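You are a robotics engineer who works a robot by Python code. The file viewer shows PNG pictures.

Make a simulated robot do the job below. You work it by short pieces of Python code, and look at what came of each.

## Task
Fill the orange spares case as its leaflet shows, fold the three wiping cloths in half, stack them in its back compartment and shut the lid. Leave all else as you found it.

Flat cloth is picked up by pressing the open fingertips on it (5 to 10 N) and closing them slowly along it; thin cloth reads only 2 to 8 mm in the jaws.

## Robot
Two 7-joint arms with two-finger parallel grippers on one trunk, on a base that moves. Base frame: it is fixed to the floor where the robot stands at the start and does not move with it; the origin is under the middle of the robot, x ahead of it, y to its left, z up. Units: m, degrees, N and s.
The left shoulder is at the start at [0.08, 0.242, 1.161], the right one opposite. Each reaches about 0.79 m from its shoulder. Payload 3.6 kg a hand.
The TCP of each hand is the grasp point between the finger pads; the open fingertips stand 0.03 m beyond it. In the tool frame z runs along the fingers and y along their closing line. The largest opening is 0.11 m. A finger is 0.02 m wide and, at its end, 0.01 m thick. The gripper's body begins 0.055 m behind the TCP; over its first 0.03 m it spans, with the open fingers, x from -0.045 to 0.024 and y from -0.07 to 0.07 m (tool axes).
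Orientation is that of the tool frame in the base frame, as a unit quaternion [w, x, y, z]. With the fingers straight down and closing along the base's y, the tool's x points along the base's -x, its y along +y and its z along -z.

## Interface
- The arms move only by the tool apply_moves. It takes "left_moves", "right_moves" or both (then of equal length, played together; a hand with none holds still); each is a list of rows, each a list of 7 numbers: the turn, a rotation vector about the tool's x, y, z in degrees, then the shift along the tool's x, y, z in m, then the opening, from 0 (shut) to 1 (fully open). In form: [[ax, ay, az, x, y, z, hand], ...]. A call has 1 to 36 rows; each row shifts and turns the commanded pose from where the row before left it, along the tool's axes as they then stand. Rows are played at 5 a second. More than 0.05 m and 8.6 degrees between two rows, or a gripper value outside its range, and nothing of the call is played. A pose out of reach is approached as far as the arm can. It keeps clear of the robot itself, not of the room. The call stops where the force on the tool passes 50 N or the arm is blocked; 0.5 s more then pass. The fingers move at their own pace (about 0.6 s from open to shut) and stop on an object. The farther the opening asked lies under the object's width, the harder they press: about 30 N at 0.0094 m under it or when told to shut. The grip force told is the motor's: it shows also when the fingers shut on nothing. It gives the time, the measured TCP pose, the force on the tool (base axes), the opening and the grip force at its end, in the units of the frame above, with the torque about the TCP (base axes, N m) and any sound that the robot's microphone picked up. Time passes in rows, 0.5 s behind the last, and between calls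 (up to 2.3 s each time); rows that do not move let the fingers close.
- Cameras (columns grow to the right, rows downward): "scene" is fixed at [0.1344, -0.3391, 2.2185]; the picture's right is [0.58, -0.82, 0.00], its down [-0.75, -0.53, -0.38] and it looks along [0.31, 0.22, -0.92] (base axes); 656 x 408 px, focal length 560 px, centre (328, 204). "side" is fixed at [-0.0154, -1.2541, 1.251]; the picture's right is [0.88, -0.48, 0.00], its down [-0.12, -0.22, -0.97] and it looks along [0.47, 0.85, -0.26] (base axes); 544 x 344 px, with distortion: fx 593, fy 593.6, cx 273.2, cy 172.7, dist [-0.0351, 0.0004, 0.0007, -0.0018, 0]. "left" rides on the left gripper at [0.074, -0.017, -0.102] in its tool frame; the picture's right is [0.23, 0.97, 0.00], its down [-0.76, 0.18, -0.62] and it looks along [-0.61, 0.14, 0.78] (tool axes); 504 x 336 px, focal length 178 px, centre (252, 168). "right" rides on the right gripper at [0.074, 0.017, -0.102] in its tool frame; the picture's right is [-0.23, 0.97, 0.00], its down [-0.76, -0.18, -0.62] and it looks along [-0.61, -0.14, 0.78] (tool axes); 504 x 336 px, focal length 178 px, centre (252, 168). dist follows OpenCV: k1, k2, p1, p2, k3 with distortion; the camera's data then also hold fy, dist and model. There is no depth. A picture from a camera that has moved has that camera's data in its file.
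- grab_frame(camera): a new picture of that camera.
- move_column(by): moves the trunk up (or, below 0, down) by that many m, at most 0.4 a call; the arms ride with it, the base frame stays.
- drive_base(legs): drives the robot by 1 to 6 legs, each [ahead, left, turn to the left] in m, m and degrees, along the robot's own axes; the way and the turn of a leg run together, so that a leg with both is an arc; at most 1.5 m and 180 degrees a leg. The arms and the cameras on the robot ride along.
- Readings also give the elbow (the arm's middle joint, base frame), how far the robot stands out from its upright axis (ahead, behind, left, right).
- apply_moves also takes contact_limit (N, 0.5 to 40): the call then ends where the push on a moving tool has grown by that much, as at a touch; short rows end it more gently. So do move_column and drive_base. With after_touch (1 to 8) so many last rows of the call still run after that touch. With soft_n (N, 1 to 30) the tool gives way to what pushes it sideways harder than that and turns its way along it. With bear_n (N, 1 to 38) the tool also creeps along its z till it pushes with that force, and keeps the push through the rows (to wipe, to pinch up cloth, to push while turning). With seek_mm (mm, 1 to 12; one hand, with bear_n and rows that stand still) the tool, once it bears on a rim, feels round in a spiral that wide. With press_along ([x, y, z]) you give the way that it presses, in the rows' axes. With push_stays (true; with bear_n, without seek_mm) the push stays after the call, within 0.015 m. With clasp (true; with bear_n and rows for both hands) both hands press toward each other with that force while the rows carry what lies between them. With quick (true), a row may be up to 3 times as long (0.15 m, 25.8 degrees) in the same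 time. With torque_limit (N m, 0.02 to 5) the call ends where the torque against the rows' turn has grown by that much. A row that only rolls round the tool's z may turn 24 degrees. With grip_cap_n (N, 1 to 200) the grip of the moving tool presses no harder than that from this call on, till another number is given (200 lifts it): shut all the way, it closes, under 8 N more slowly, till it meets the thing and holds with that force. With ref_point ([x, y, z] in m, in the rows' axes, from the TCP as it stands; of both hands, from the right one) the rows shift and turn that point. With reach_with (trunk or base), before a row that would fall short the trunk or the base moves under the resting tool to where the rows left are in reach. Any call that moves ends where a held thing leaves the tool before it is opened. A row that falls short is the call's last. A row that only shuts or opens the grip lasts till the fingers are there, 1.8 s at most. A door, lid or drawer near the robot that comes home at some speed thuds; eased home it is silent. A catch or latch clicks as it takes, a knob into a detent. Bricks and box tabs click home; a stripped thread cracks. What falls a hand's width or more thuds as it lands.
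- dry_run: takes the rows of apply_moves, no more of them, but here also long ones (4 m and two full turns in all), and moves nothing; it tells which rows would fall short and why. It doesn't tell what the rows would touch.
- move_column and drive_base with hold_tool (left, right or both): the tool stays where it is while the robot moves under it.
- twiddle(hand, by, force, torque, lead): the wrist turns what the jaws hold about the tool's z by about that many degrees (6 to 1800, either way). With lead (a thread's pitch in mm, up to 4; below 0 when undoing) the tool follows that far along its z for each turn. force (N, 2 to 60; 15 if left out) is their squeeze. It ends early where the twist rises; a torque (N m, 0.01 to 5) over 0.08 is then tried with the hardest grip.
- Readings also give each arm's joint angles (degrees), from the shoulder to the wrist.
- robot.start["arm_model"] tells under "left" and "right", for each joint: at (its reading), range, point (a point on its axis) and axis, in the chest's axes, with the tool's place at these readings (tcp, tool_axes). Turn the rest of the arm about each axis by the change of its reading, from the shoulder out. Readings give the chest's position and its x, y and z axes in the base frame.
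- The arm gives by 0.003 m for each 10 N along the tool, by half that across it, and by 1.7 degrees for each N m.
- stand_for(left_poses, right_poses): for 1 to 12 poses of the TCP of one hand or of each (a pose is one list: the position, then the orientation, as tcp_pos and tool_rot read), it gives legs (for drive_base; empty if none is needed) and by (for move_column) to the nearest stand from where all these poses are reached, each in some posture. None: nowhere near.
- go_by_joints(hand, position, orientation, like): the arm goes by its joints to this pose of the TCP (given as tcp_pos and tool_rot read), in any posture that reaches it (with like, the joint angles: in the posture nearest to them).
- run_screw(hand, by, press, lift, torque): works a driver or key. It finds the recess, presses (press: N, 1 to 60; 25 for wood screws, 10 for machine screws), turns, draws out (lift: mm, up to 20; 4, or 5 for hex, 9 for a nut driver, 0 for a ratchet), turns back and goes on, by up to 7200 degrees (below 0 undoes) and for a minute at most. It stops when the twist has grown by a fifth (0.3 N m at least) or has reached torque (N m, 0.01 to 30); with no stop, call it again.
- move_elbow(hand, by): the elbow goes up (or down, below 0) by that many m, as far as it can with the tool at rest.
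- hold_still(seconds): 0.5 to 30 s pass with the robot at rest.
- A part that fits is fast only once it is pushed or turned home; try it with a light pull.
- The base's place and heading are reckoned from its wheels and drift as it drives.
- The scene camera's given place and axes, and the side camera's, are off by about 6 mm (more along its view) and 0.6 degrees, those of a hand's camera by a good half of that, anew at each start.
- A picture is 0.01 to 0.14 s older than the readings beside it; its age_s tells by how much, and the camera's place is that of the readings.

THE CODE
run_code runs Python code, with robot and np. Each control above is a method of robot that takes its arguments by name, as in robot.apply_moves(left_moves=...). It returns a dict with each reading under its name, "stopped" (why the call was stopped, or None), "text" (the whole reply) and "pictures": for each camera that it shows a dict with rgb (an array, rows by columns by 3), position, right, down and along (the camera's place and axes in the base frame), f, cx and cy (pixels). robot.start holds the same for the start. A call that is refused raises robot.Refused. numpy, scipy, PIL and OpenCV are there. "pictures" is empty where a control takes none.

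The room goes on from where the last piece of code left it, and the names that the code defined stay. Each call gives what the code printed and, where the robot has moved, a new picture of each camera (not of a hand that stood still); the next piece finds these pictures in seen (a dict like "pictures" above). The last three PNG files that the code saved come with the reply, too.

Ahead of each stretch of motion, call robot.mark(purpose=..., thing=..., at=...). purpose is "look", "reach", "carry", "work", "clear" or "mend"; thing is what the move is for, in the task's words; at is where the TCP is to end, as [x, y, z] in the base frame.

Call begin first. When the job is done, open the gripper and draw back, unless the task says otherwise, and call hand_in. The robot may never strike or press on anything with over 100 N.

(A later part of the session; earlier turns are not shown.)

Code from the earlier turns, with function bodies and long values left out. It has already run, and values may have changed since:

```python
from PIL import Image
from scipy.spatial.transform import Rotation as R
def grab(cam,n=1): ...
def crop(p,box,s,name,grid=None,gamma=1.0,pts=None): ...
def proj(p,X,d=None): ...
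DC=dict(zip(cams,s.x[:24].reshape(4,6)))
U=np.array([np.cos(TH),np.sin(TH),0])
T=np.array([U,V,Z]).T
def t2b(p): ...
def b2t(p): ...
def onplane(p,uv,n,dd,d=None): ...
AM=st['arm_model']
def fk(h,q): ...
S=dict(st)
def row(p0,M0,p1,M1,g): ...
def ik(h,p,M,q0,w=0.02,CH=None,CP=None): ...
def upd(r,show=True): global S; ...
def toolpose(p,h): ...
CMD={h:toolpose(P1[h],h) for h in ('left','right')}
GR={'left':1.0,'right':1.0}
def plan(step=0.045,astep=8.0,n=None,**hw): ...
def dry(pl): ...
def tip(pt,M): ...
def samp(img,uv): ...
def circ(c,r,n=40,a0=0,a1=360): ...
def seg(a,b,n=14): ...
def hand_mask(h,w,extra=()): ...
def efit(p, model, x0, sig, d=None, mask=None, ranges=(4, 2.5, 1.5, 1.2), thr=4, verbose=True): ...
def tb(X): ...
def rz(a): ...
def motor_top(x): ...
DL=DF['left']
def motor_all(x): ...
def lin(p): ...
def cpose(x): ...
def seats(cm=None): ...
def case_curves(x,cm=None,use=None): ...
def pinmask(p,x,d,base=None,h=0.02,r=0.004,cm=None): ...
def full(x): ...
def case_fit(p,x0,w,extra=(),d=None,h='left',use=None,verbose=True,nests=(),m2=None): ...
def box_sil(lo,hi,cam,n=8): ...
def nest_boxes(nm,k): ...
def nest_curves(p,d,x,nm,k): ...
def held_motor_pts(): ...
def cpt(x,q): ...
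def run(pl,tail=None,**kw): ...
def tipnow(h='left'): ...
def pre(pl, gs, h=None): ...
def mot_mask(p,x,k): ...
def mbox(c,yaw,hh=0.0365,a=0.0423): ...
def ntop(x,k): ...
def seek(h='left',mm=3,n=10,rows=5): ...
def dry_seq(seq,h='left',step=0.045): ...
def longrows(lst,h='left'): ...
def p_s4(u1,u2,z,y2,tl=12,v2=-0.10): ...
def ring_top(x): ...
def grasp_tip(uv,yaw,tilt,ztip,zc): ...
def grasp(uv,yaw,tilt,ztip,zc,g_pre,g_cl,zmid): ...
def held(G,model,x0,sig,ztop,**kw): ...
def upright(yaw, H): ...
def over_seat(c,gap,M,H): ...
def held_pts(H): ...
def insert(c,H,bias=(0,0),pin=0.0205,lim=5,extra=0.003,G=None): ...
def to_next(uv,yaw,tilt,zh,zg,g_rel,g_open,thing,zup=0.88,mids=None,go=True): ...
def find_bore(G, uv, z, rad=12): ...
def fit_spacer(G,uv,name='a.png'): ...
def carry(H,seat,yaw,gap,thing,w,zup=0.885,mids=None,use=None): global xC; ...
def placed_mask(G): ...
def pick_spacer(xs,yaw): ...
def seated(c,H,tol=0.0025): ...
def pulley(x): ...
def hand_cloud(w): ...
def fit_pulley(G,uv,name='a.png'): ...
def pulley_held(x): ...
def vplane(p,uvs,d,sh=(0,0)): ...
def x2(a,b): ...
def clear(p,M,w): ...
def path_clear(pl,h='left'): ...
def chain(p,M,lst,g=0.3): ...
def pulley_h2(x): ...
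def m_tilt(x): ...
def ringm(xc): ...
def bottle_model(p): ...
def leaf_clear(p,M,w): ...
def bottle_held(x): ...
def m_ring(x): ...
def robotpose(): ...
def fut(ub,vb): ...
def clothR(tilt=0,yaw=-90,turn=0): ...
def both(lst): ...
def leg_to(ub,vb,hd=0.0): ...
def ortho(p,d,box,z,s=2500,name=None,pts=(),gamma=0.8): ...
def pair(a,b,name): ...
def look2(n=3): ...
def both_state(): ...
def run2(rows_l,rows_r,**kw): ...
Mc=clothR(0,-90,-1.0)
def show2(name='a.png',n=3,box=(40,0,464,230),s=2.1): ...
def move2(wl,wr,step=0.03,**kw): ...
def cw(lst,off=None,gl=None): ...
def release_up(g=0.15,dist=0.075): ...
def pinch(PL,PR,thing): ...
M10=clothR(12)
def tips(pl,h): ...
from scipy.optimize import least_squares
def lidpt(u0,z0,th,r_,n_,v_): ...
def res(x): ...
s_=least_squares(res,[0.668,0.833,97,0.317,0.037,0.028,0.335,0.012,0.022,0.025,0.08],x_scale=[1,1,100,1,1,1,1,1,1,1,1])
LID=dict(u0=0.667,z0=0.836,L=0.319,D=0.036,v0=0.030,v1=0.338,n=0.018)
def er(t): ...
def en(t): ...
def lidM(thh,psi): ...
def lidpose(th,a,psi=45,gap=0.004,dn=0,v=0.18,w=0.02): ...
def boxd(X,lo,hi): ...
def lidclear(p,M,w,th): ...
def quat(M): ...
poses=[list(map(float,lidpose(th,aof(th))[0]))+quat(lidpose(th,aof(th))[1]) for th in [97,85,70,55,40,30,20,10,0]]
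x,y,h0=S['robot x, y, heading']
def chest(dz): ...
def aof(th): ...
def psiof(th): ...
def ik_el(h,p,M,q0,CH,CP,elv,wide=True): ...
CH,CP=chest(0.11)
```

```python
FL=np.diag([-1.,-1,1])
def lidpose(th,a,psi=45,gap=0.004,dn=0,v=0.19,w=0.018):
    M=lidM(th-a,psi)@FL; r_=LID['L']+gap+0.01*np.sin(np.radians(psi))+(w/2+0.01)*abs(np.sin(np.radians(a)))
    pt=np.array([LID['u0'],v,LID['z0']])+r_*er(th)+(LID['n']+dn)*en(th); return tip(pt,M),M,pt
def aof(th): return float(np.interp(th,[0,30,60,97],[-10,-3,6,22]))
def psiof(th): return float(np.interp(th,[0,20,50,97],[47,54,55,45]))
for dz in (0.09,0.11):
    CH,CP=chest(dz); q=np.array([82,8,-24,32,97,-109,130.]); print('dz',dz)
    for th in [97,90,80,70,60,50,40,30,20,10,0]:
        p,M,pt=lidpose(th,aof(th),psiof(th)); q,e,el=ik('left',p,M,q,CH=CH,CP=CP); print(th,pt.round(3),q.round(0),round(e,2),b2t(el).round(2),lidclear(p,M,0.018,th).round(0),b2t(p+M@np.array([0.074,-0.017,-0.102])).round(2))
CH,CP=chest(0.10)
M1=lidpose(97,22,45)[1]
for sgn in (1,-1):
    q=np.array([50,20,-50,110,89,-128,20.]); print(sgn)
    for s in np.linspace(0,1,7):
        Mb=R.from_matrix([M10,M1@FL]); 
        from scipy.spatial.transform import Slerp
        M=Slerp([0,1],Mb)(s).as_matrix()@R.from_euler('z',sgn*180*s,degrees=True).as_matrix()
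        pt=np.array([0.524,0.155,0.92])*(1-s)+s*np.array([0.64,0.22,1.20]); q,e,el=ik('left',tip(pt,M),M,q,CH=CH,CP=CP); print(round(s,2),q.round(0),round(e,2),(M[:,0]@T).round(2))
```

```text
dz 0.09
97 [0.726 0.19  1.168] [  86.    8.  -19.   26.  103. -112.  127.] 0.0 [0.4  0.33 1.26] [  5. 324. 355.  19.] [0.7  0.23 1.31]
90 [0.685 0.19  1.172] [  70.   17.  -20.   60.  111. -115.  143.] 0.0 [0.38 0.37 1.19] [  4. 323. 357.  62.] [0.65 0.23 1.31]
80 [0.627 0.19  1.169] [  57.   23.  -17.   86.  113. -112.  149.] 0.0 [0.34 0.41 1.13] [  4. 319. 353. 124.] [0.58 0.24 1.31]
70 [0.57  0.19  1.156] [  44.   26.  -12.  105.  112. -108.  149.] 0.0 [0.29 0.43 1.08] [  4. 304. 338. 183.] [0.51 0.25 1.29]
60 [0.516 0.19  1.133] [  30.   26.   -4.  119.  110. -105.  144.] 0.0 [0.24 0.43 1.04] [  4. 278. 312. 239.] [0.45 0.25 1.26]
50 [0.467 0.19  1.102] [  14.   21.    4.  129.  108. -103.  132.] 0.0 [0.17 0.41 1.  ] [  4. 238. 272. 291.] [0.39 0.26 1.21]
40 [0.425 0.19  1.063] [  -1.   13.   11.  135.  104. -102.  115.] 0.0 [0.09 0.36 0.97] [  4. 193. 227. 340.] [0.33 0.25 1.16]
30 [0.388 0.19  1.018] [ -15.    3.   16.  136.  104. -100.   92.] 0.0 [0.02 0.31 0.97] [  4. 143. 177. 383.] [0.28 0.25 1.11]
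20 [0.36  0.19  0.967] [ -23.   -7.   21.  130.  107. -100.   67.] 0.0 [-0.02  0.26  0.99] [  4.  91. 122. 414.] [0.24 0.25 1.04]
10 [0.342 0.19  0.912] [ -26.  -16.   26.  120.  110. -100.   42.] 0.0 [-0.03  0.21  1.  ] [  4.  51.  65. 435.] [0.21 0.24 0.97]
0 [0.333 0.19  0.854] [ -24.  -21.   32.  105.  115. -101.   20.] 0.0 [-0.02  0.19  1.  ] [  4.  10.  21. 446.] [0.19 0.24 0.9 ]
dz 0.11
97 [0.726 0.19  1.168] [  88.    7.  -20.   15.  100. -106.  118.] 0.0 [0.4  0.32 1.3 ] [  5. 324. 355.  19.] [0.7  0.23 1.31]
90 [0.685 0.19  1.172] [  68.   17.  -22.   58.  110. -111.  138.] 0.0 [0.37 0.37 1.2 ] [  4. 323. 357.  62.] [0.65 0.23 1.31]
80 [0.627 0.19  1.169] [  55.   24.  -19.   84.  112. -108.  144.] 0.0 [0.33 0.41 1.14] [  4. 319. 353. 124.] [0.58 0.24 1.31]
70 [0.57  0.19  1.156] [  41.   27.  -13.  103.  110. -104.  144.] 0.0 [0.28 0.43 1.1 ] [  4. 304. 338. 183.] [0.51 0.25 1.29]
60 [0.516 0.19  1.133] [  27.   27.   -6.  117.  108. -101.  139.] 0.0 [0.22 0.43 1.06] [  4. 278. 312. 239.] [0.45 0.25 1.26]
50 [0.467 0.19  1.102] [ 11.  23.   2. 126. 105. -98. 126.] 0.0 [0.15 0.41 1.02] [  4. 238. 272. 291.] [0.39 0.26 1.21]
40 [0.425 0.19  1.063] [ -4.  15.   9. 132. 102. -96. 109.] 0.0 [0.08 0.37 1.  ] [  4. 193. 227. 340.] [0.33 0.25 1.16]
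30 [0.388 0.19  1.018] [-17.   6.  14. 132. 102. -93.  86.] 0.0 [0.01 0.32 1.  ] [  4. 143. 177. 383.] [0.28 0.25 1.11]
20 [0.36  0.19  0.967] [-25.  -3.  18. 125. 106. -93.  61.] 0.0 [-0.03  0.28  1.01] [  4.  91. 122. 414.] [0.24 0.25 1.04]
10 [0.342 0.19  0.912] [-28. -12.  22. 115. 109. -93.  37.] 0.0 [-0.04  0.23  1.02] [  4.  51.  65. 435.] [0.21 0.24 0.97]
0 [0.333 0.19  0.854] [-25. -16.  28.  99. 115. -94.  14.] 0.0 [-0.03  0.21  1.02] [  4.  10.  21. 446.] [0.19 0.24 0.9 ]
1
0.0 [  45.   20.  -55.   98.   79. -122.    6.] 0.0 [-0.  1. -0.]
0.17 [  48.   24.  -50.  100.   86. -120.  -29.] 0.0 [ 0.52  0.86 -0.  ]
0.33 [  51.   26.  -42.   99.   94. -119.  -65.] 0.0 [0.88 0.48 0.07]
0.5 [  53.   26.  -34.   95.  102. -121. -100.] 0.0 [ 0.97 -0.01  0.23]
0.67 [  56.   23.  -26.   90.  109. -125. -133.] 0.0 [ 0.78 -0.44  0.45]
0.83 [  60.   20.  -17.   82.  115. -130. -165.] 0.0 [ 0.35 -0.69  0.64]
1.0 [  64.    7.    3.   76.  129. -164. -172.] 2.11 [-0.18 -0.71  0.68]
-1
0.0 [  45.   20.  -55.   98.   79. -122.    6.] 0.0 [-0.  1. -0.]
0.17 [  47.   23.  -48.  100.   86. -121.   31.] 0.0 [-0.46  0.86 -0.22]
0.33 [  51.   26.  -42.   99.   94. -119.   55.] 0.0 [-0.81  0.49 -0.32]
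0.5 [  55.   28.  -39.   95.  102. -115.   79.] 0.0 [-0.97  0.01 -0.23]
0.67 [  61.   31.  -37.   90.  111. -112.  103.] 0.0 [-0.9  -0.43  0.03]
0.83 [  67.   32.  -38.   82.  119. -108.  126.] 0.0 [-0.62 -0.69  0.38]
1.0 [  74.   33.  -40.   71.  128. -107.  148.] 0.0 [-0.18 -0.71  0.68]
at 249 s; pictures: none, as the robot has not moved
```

```python
wl=[(tip((0.551,0.163,0.866),M10),M10,0.0,0.03),(tip((0.525,0.155,0.8205),M10),M10,0.0,0.03)]
wr=[(tip((0.43,-0.24,0.895),Mc),Mc,1.0,0.03)]
pl=plan(step=0.03,left=wl,right=wr)
robot.mark(purpose='work',thing='smooth the fold of the grey cloth',at=list(wl[-1][0]))
if dry(pl): r=run2(pl[0]['left_moves'],pl[0]['right_moves'])
GL,GRt=look2()
Image.fromarray(GL['rgb']).resize((1008,672),Image.LANCZOS).save('hl.png')
sd=grab('side',5); crop(sd,(90,125,210,195),10,'c.png',grid=10,gamma=0.7)
sc=grab('scene',3); crop(sc,(135,115,265,215),9,'c2.png',gamma=0.8)
```

```text
13 rows: every row is in reach
stopped None ['clock: 252.3']
left tip [0.5253 0.1554 0.821 ] F [ 0.1658  0.15   -0.1   ] w 0.0 gf 23.3
right tip [ 0.4307 -0.2409  0.8941] F [ 0.3522  0.0774 -0.2   ] w 0.11 gf 0.0
at 252 s; pictures: scene, right, left, side, hl.png, c.png, c2.png
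```

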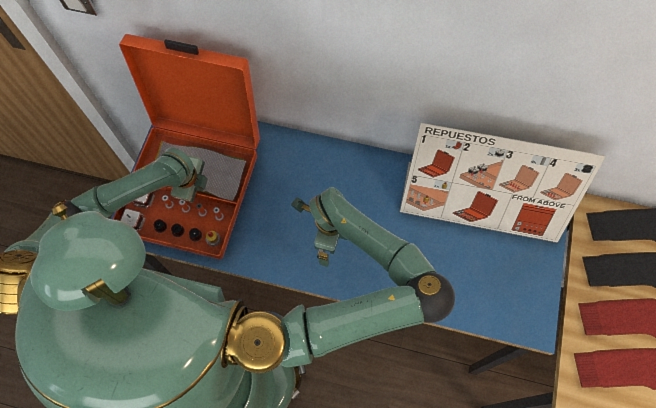

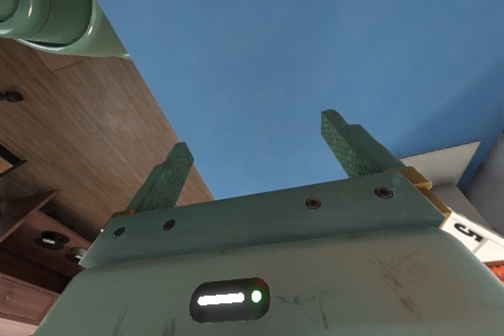

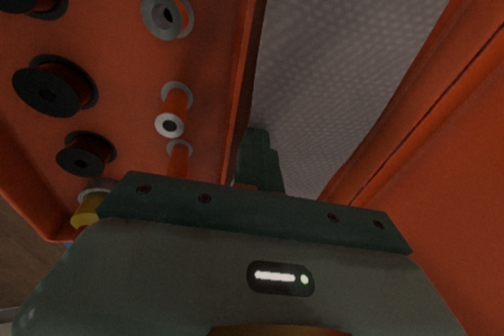

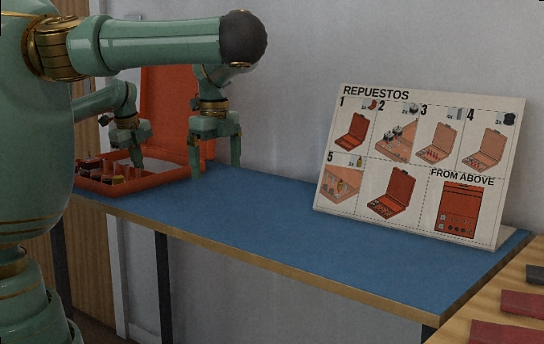

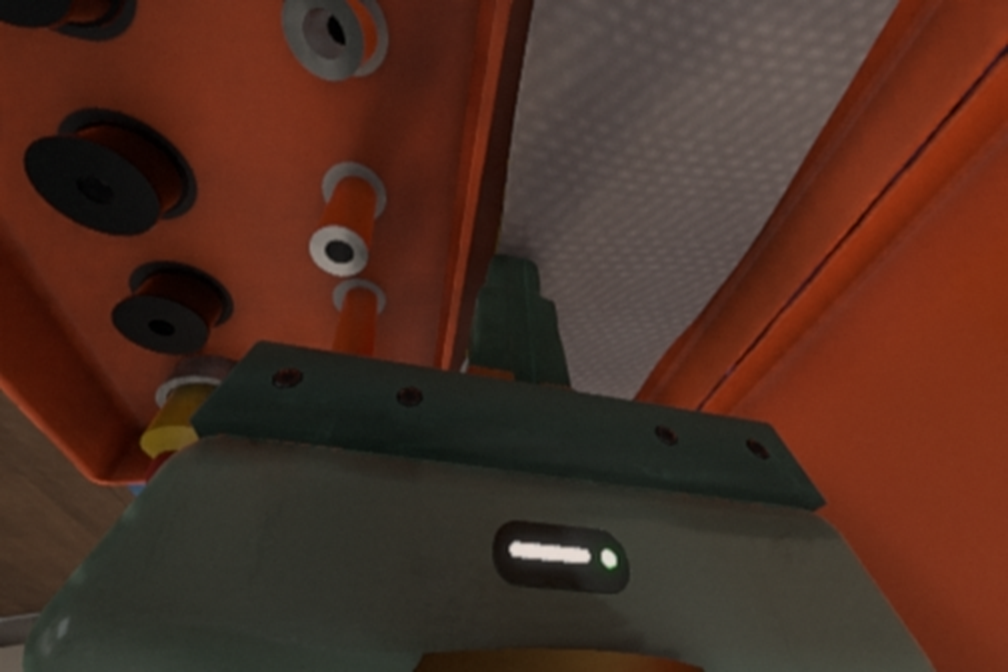

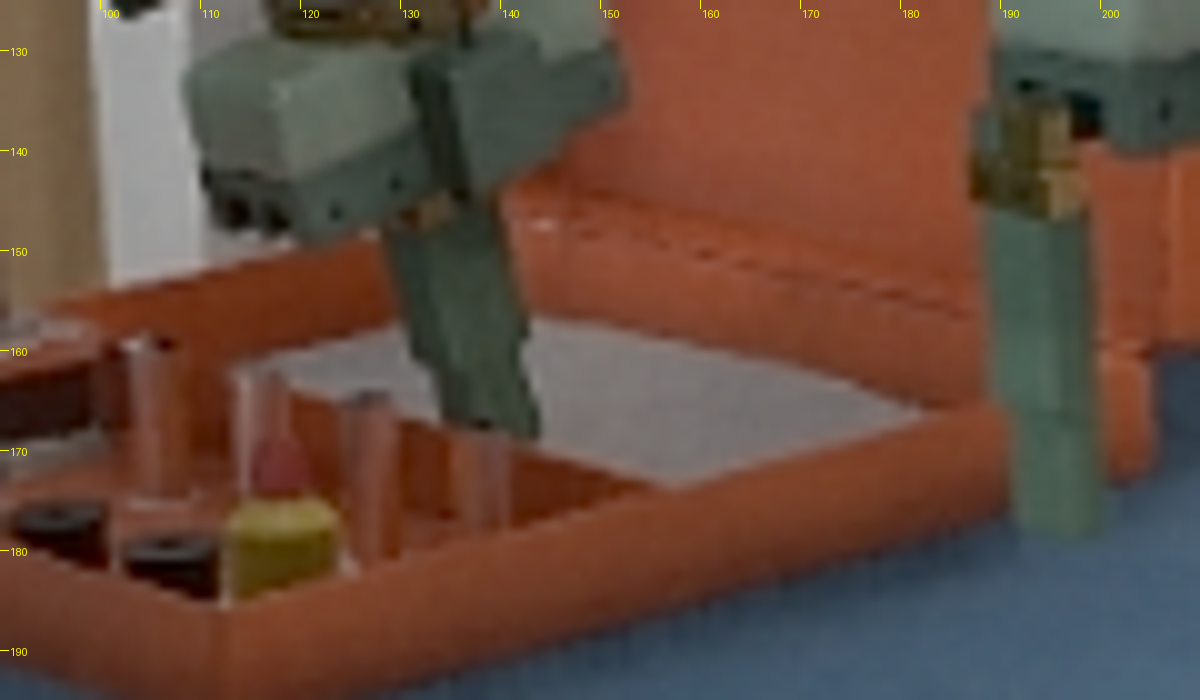

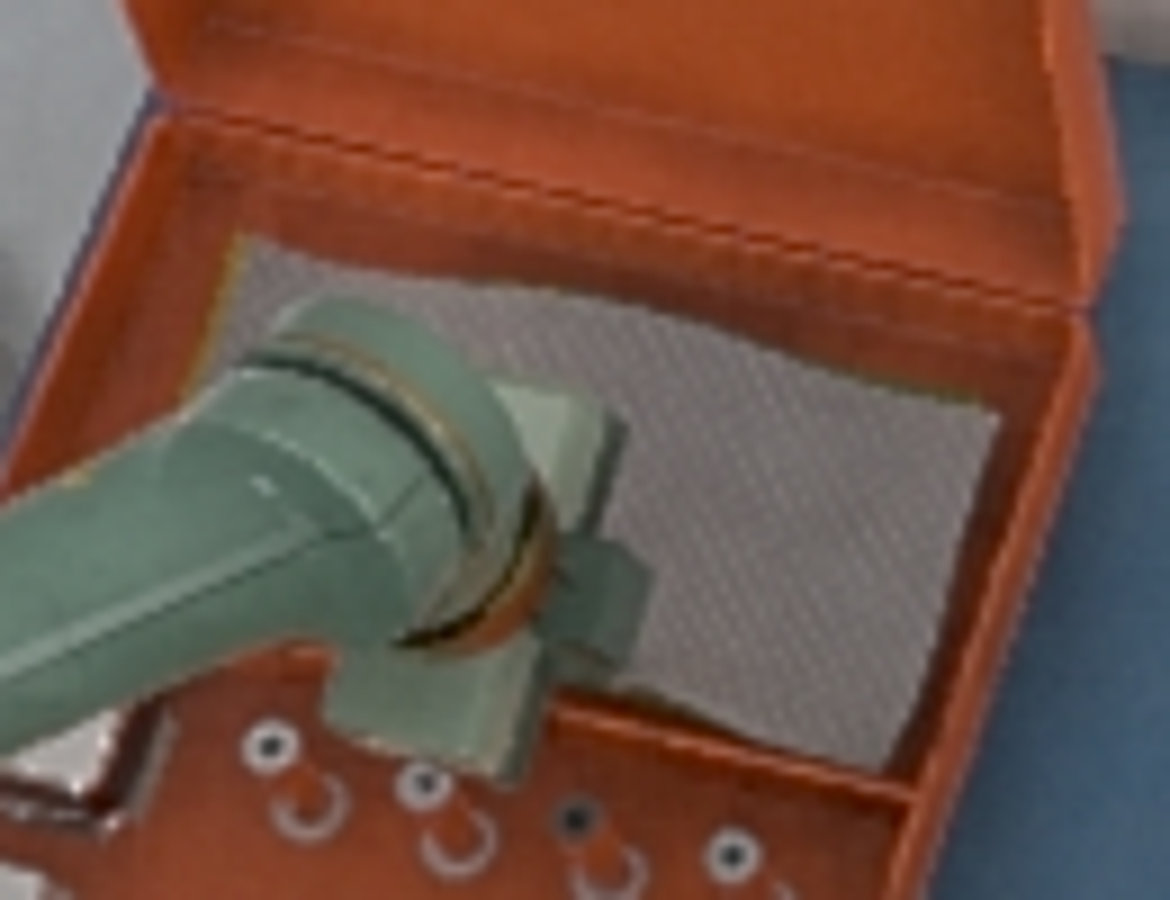

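```python
robot.mark(purpose='reach',thing='lid of the spares case, by its tab',at=list(lidpose(97,23,43)[0]))
r=upd(robot.move_column(by=0.09),show=False); print(r['stopped'])
GL,GRt=look2(); both_state()
x,y,h0=S['robot x, y, heading']; print(rz(h0).T@(np.array(S['chest position'])-[x,y,0]),np.degrees(np.arcsin(-S['chest axes'][0][2])),S['left_joint angles'])
sd=grab('side',5); crop(sd,(70,20,240,205),6,'c.png',grid=10,gamma=0.7)
ortho(GL,DL,(0.33,0.72,-0.02,0.37),0.815,2200,'o.png')
```

```text
None
left tip [0.5261 0.1554 0.909 ] F [-0.0047  0.5385  0.1   ] w 0.0 gf 22.7
right tip [ 0.4308 -0.2409  0.9832] F [ 0.2021  0.2432 -0.2   ] w 0.11 gf 0.1
[ 0.0307 -0.0004  1.278 ] 4.5425832030884274 [57.5, 25.4, -69.8, 98.8, 82.8, -111.3, 9.6]
at 254 s; pictures: scene, right, left, side, c.png, o.png
```

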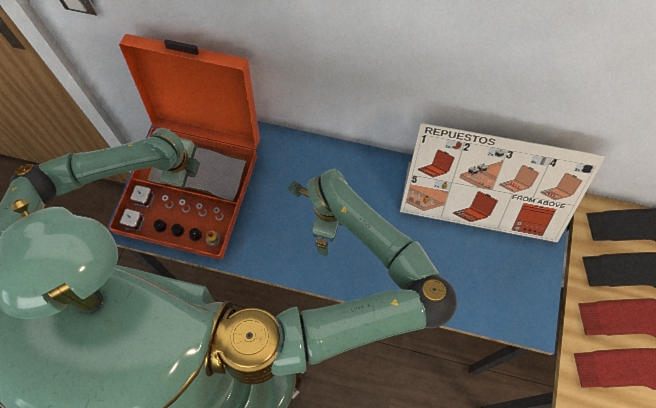

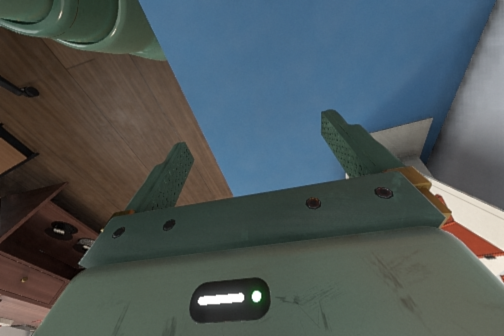

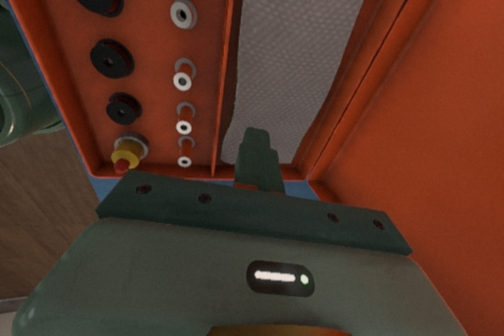

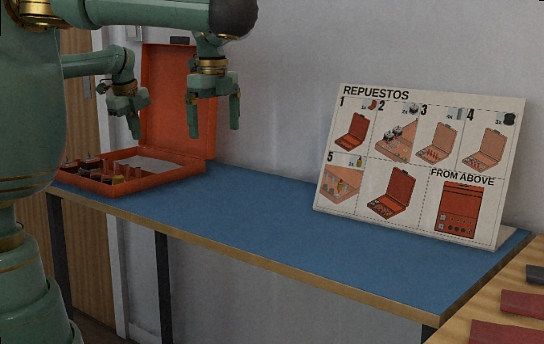

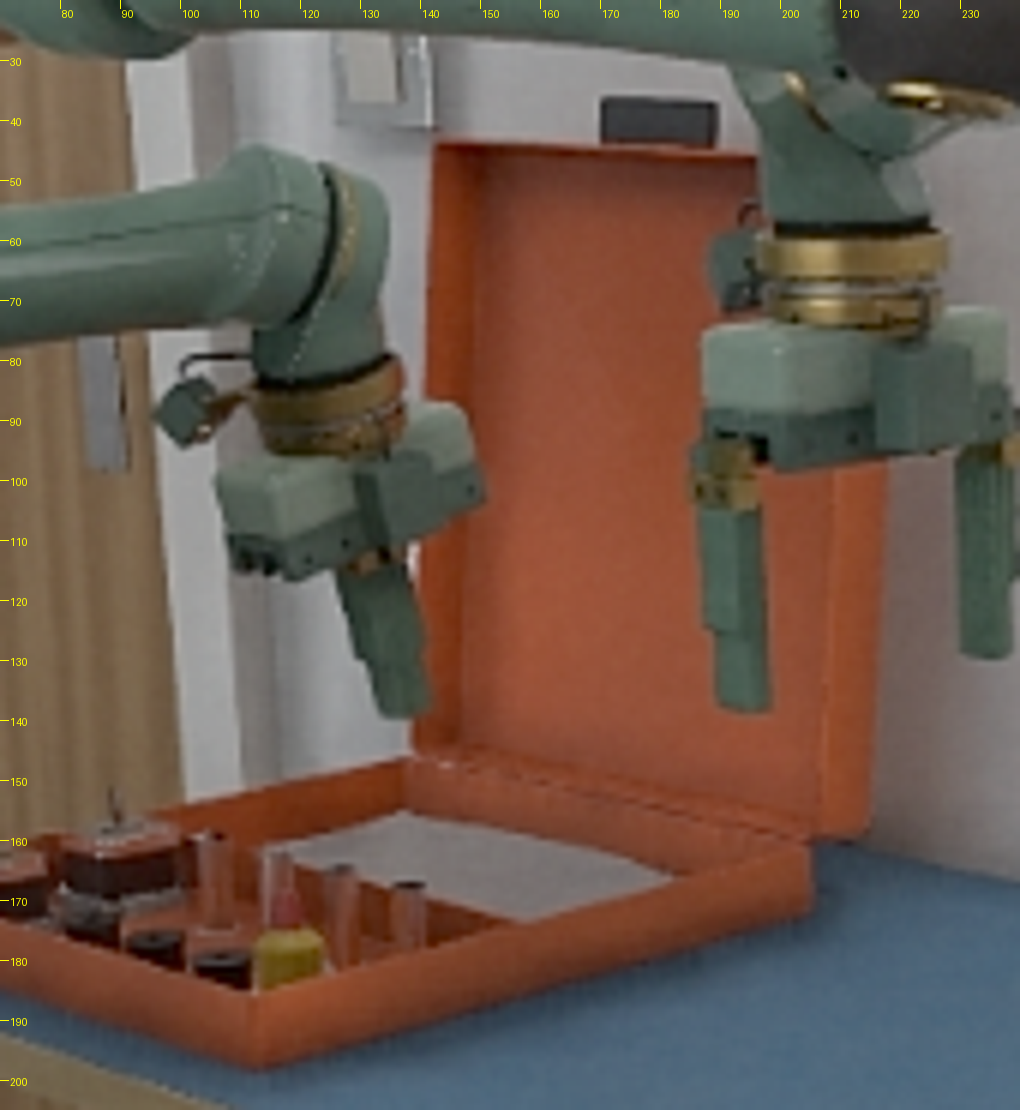

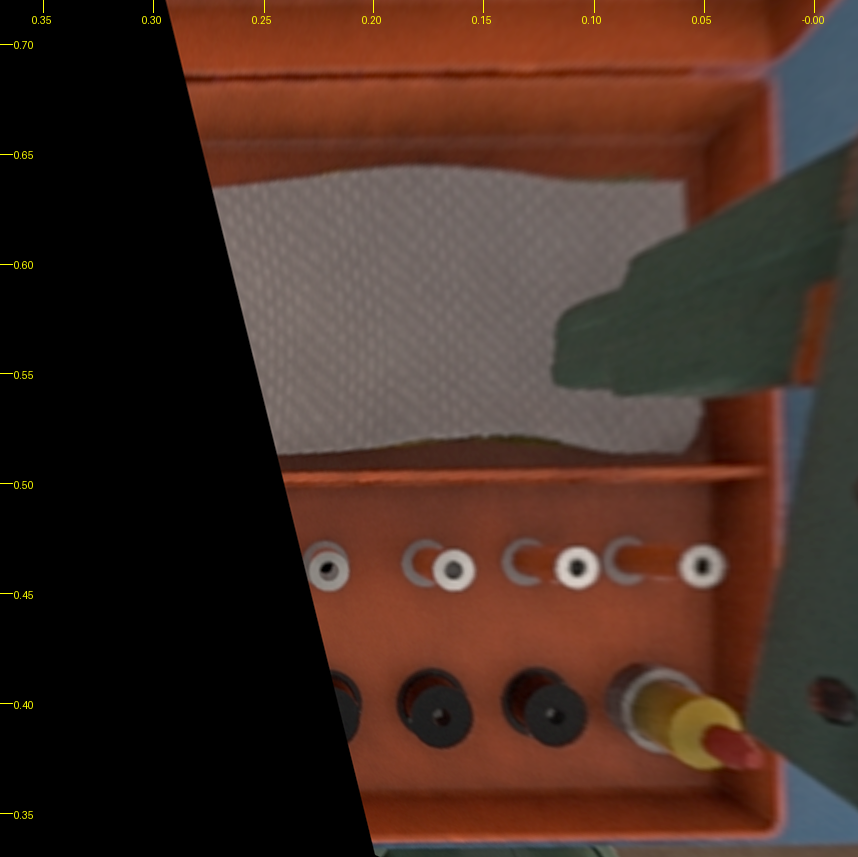

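```python
crop(sd,(135,28,205,55),20,'c.png',grid=5,gamma=0.7)
def res2(x):
    u0,z0,th,L,D,v0,v1,n0,n1,tl,tw=x; vc=(v0+v1)/2; o=list(res(x))
    f=lambda r_,n_,v_,t=th:t2b(lidpt(u0,z0,t,r_,n_,v_))
    for P_,uv in [(f(L,0,v1),(142.2,43.3)),(f(L+tl,n0,vc+tw/2),(170,35.8)),(f(L+tl,n1,vc-tw/2),(189.7,36.7))]:
        o+=list(proj(sd,P_[None],DC['side'])[0]-uv)
    return np.array(o)
s_=least_squares(res2,s_.x,x_scale=[1,1,100,1,1,1,1,1,1,1,1]); print(s_.x.round(4),np.abs(s_.fun).max())
print('shaft top',b2t(onplane(sd,(88.7,151),U,0.455,DC['side'])).round(3))
def aof(th): return float(np.interp(th,[0,30,60,97],[-10,-3,6,23]))
def psiof(th): return float(np.interp(th,[0,20,50,97],[47,54,55,43]))
pG,MG,ptG=lidpose(97,23,43)
PRE=ptG+0.035*er(97)+np.array([-0.004,0.025,0])
p0,M0=CMD['left']; pt0=tipnow('left')
sl=Slerp([0,1],R.from_matrix([M0,MG@FL]))
def via(s):
    M=sl(s).as_matrix()@R.from_euler('z',-180*s,degrees=True).as_matrix()
    C=np.array([pt0,[0.53,0.19,1.08],[0.60,0.22,1.23],PRE]); b=np.array([(1-s)**3,3*s*(1-s)**2,3*s*s*(1-s),s**3]); return tip(b@C,M),M
N=23; ss=np.linspace(0,1,N+1)[1:]
rows=[];pp,MM=p0,M0; cl=[]
for s in ss:
    p,M=via(s); rows.append(row(pp,MM,p,M,float(0.22*min(1,2*s)))); pp,MM=p,M; cl.append(lidclear(p,M,0.024,97))
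rows=np.array(rows); print(np.linalg.norm(rows[:,:3],axis=1).max(),np.linalg.norm(rows[:,3:6],axis=1).max(),np.array(cl).min(0).round(0))
REACH=rows.tolist()
print(robot.dry_run(left_moves=REACH)['text'])
arc=[]
for th in [97,88,79,70,61,52,43,34,25,16,8,0]:
    p,M,_=lidpose(th,aof(th),psiof(th)); arc.append(row(pp,MM,p,M,0.17)); pp,MM=p,M
print(robot.dry_run(left_moves=REACH+arc)['text'])
```

```text
[ 0.6638  0.8333 97.0499  0.3187  0.0356  0.0301  0.3383  0.0139  0.0206  0.0253  0.0778] 0.8149601448463812
shaft top [0.455 0.292 0.861]
7.97986406490711 0.022813241584251038 [ 38.  90. 124.  21.]
every row is in reach
every row is in reach
at 254 s; pictures: scene, side, c.png
```

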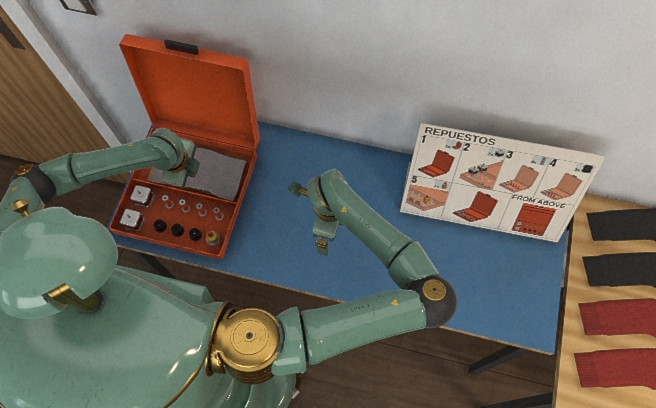

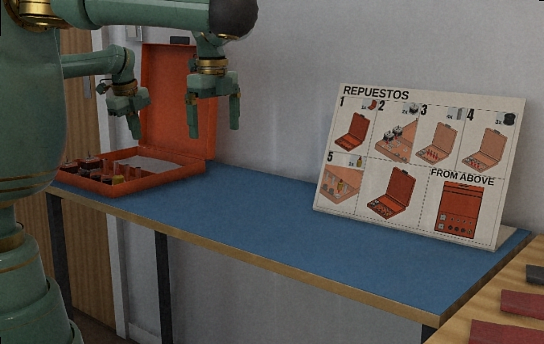

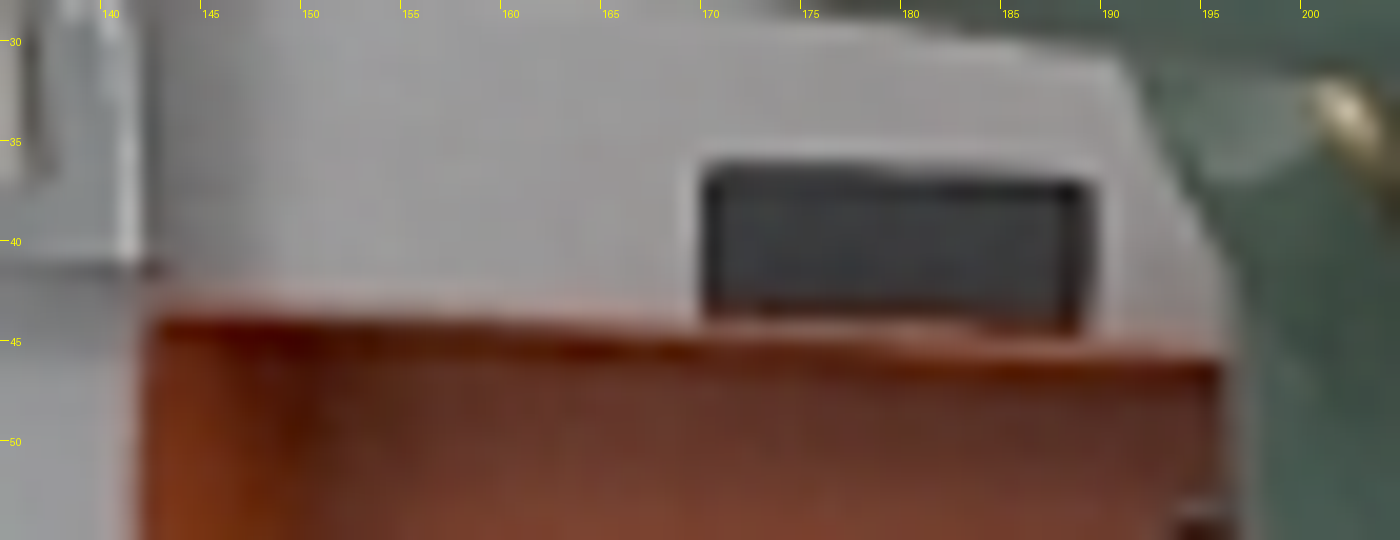

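```python
PRE=ptG+0.033*er(97)+np.array([-0.012,0.025,0])
rows=[];pp,MM=p0,M0; cl=[]
for s in ss:
    p,M=via(s); rows.append(row(pp,MM,p,M,float(0.2*min(1,2*s)))); pp,MM=p,M; cl.append(lidclear(p,M,0.024,97))
print(np.array(cl).min(0).round(0))
t=robot.dry_run(left_moves=rows)['text']; print(t)
if 'every row' in t:
    r=upd(robot.apply_moves(left_moves=rows),show=False); print(r['stopped']); GR['left']=0.2
    GL=grab('left',4); CMD['left']=toolpose(GL,'left'); both_state(); print(PRE.round(4),S['left_joint angles'],S['chest position'])
    def lidmarks(th):
        f=lambda r_,n_,v_:t2b(lidpt(LID['u0'],LID['z0'],th,r_,n_,v_)); L=LID['L']; vc=(LID['v0']+LID['v1'])/2
        return np.array([f(L,0,LID['v0']),f(L,LID['D'],LID['v0']),f(L,0,LID['v1']),f(L,LID['D'],LID['v1'])]+[f(L+a,n_,vc+b) for a in (0,0.025) for n_ in (0.014,0.021) for b in (-0.039,0.039)])
    crop(GL,(130,0,400,220),5,'hl.png',grid=20,gamma=0.7,pts=proj(GL,lidmarks(97),DL))
    sd=grab('side',4); crop(sd,(120,0,240,80),10,'c.png',grid=10,gamma=0.7)
```

```text
[ 37.  90. 124.  29.]
every row is in reach
None
left tip [0.7184 0.215  1.2023] F [-0.8133 -0.4342  0.2   ] w 0.0211 gf 0.0
right tip [ 0.4308 -0.2409  0.9832] F [ 0.668   0.0616 -0.2   ] w 0.11 gf 0.0
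[0.718  0.215  1.2013] [94.4, 19.4, -59.2, 31.8, 136.6, -103.2, 127.3] [0.057, 0.0716, 1.2793]
at 259 s; pictures: scene, left, side, hl.png, c.png
```

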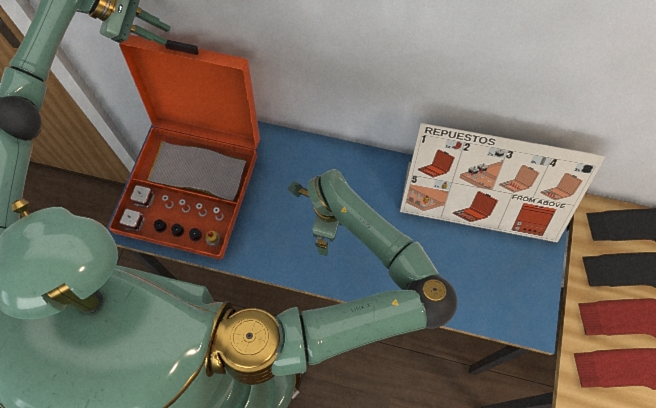

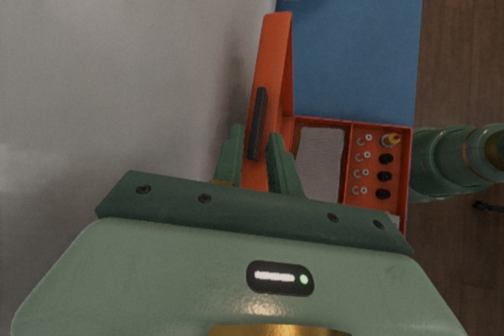

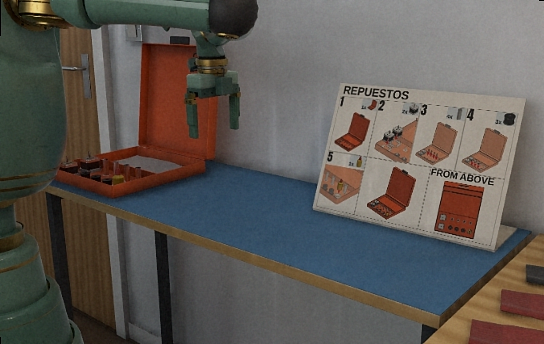

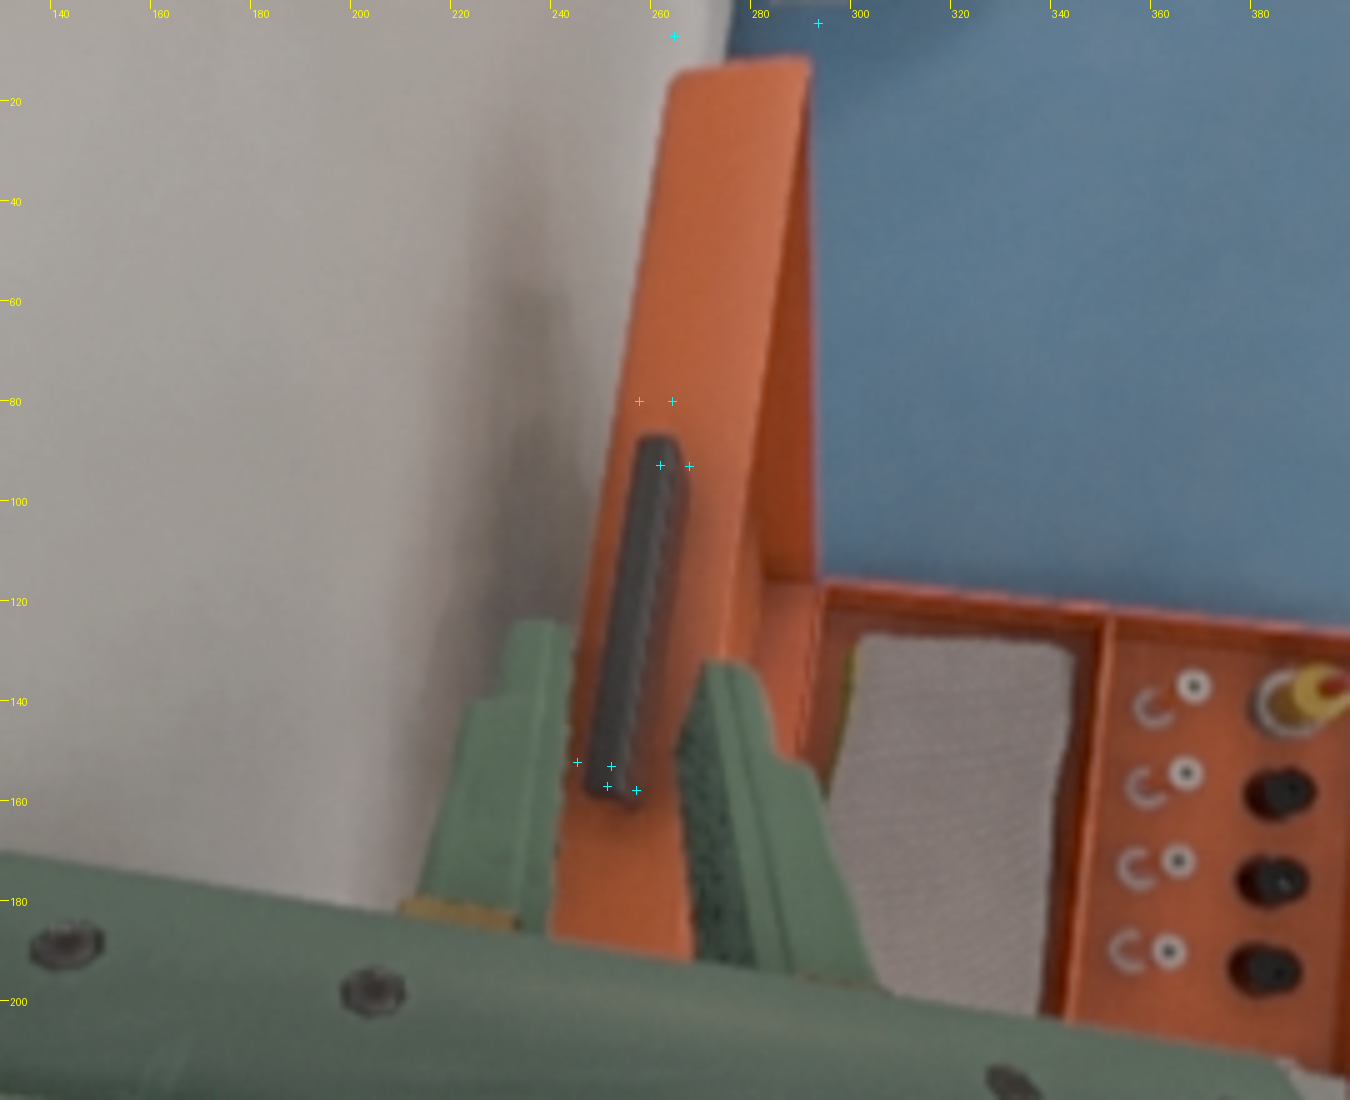

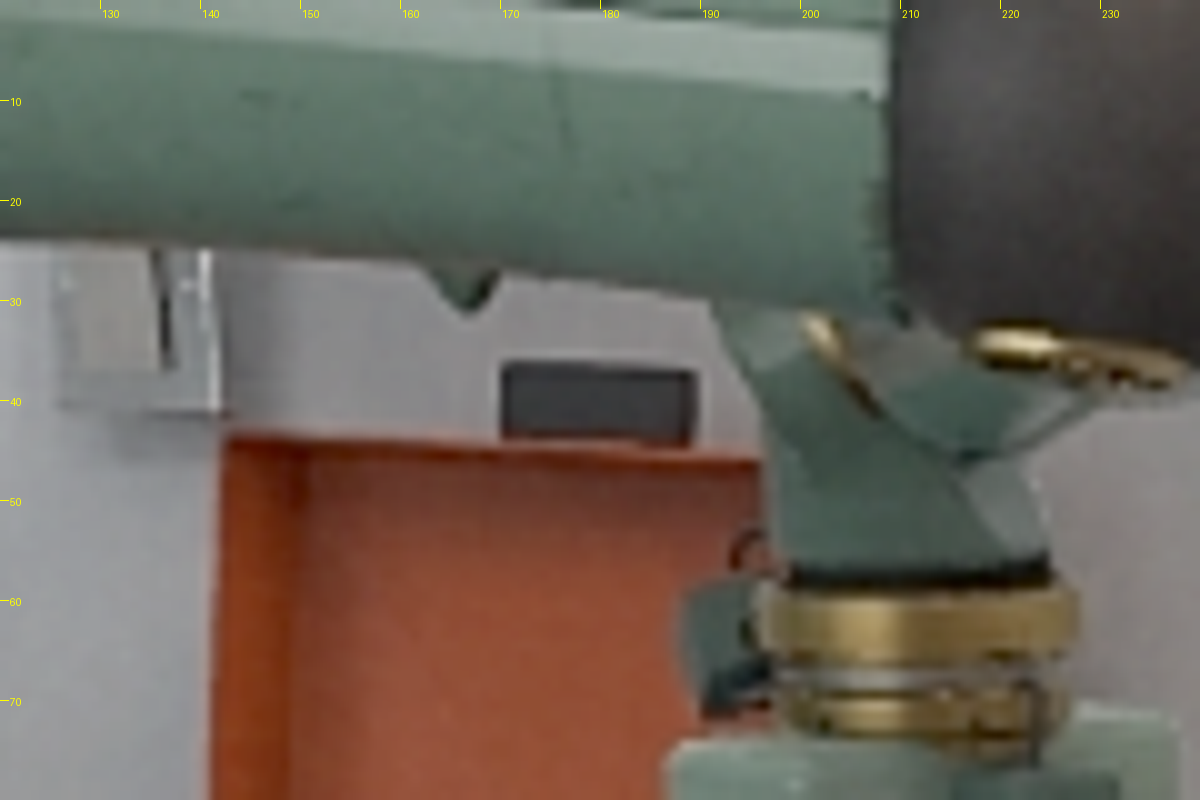

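```python
def fitlid(G,feats,th,free_th=False):
    def f(x):
        o=[]
        for (r_,n_,v_),uv in feats:
            o+=list(proj(G,t2b(lidpt(LID['u0']+x[0],LID['z0']+x[2],th+(x[3] if free_th else 0),r_,n_,v_+x[1]))[None],DL)[0]-uv)
        return np.array(o+[x[3]*0.01])
    s=least_squares(f,[0,0,0,0],x_scale=[1,1,1,100]); return s.x,s.fun
L=0.319; vc=0.184
feats=[((L,0.036,0.030),(263.9,14.0)),((L,0,0.030),(292.2,10.8)),((L+.025,0.021,vc-.039),(257.5,86.5)),((L+.025,0.014,vc-.039),(265.3,86.5)),((L+.025,0.021,vc+.039),(246.6,159.3)),((L+.025,0.014,vc+.039),(254.3,160)),((L,0.014,vc+.039),(258.3,162))]
x_,f_=fitlid(GL,feats,97); print(x_.round(4),f_.round(1))
p,M=CMD['left']; w=S['left_grip_width']
cs=np.array([p+M@np.array([a,sg*(w/2+b),0.03]) for a in (-.01,.01) for sg in (-1,1) for b in (0,.01)])
for c in cs: print(b2t(c).round(4),proj(sd,c[None],DC['side'])[0].round(1),proj(GL,c[None],DL)[0].round(1),proj(sc,c[None],DC['scene'])[0].round(1))
sc=grab('scene',5); crop(sc,(120,0,220,70),12,'c2.png',grid=10,gamma=0.6,pts=proj(sc,cs,DC['scene']))
```

```text
[-0.001   0.0053 -0.0033  0.    ] [ 1.2 -0.3  1.4  0.4  0.8  0.3 -0.6  0.4 -0.4 -0.9 -1.5 -0.8 -0.5  1.1  0. ]
[0.7304 0.2223 1.1985] [172.9  27. ] [241.  146.2] [163.   30.1]
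[0.74   0.2222 1.2012] [175.3  26. ] [229.7 144. ] [164.1  26. ]
[0.7101 0.2223 1.1929] [167.7  29.1] [264.2 150.8] [160.4  38.8]
[0.7004 0.2223 1.1902] [165.2  30.2] [274.9 152.9] [159.3  42.9]
[0.7267 0.2078 1.2118] [175.   22.5] [245.6 125.5] [166.8  28.7]
[0.7363 0.2077 1.2145] [177.4  21.5] [233.3 122.9] [168.   24.5]
[0.7064 0.2078 1.2061] [169.8  24.6] [270.6 130.9] [164.2  37.5]
[0.6967 0.2078 1.2034] [167.3  25.6] [282.1 133.3] [163.   41.7]
at 259 s; pictures: c2.png
```

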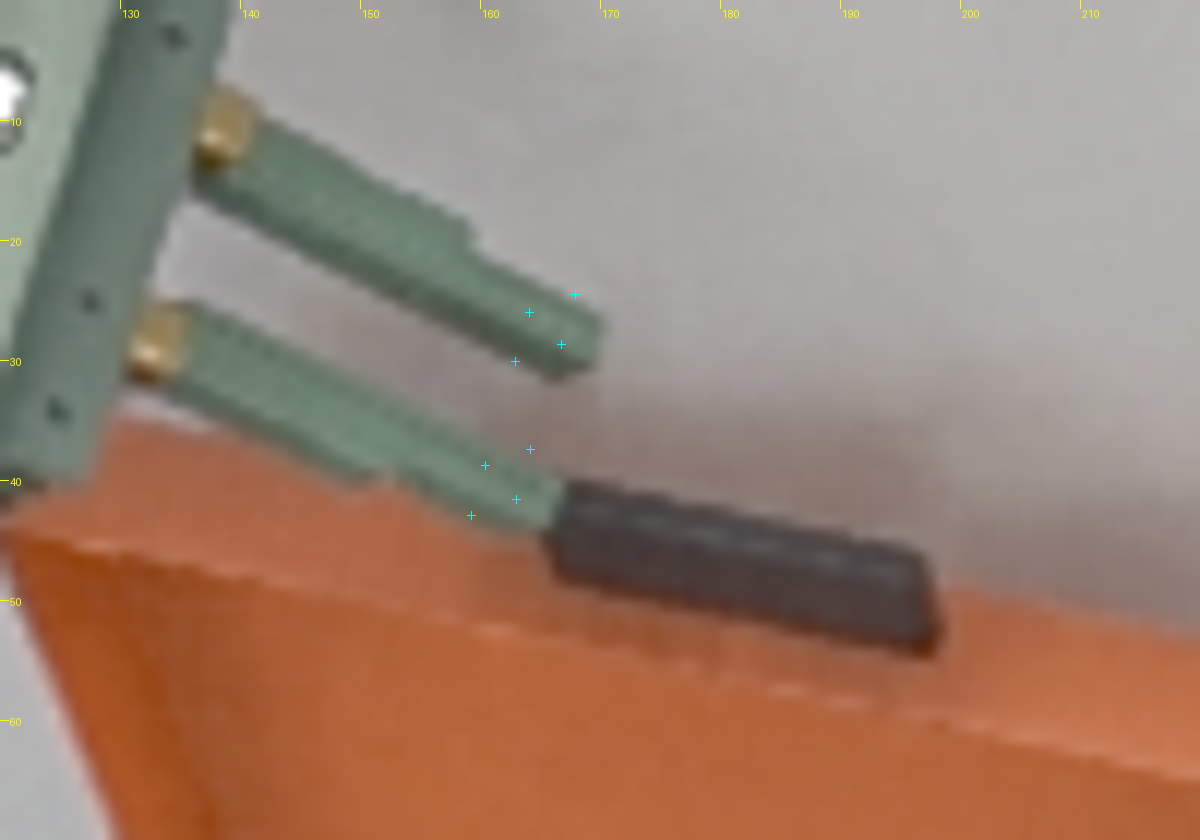

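```python
LID.update(u0=0.666,z0=0.835,v0=0.035,v1=0.343,n=0.0178)
pG,MG,ptG=lidpose(97,23,43,gap=0.004,v=0.195,w=0.02); print(ptG.round(4))
pl=plan(step=0.014,left=[(pG,MG,0.2)])
if dry(pl):
    r=upd(robot.apply_moves(left_moves=pl[0]['left_moves'],contact_limit=4),show=False); print(r['stopped'])
    GL=grab('left',4); CMD['left']=toolpose(GL,'left'); both_state()
    crop(GL,(170,40,340,200),6,'hl.png',grid=20,gamma=0.7,pts=proj(GL,lidmarks(97),DL))
    sd=grab('side',4); crop(sd,(140,10,220,60),15,'c.png',grid=10,gamma=0.7)
    sc=grab('scene',4); crop(sc,(130,5,230,75),12,'c2.png',grid=10,gamma=0.6)
```

```text
[0.7248 0.195  1.1679]
4 rows: every row is in reach
None
left tip [0.7251 0.1957 1.1677] F [-0.9112  0.1406  0.6   ] w 0.0211 gf 0.3
right tip [ 0.4308 -0.2409  0.9832] F [ 0.4453  0.041  -0.3   ] w 0.11 gf 0.1
at 261 s; pictures: scene, left, side, hl.png, c.png, c2.png
```

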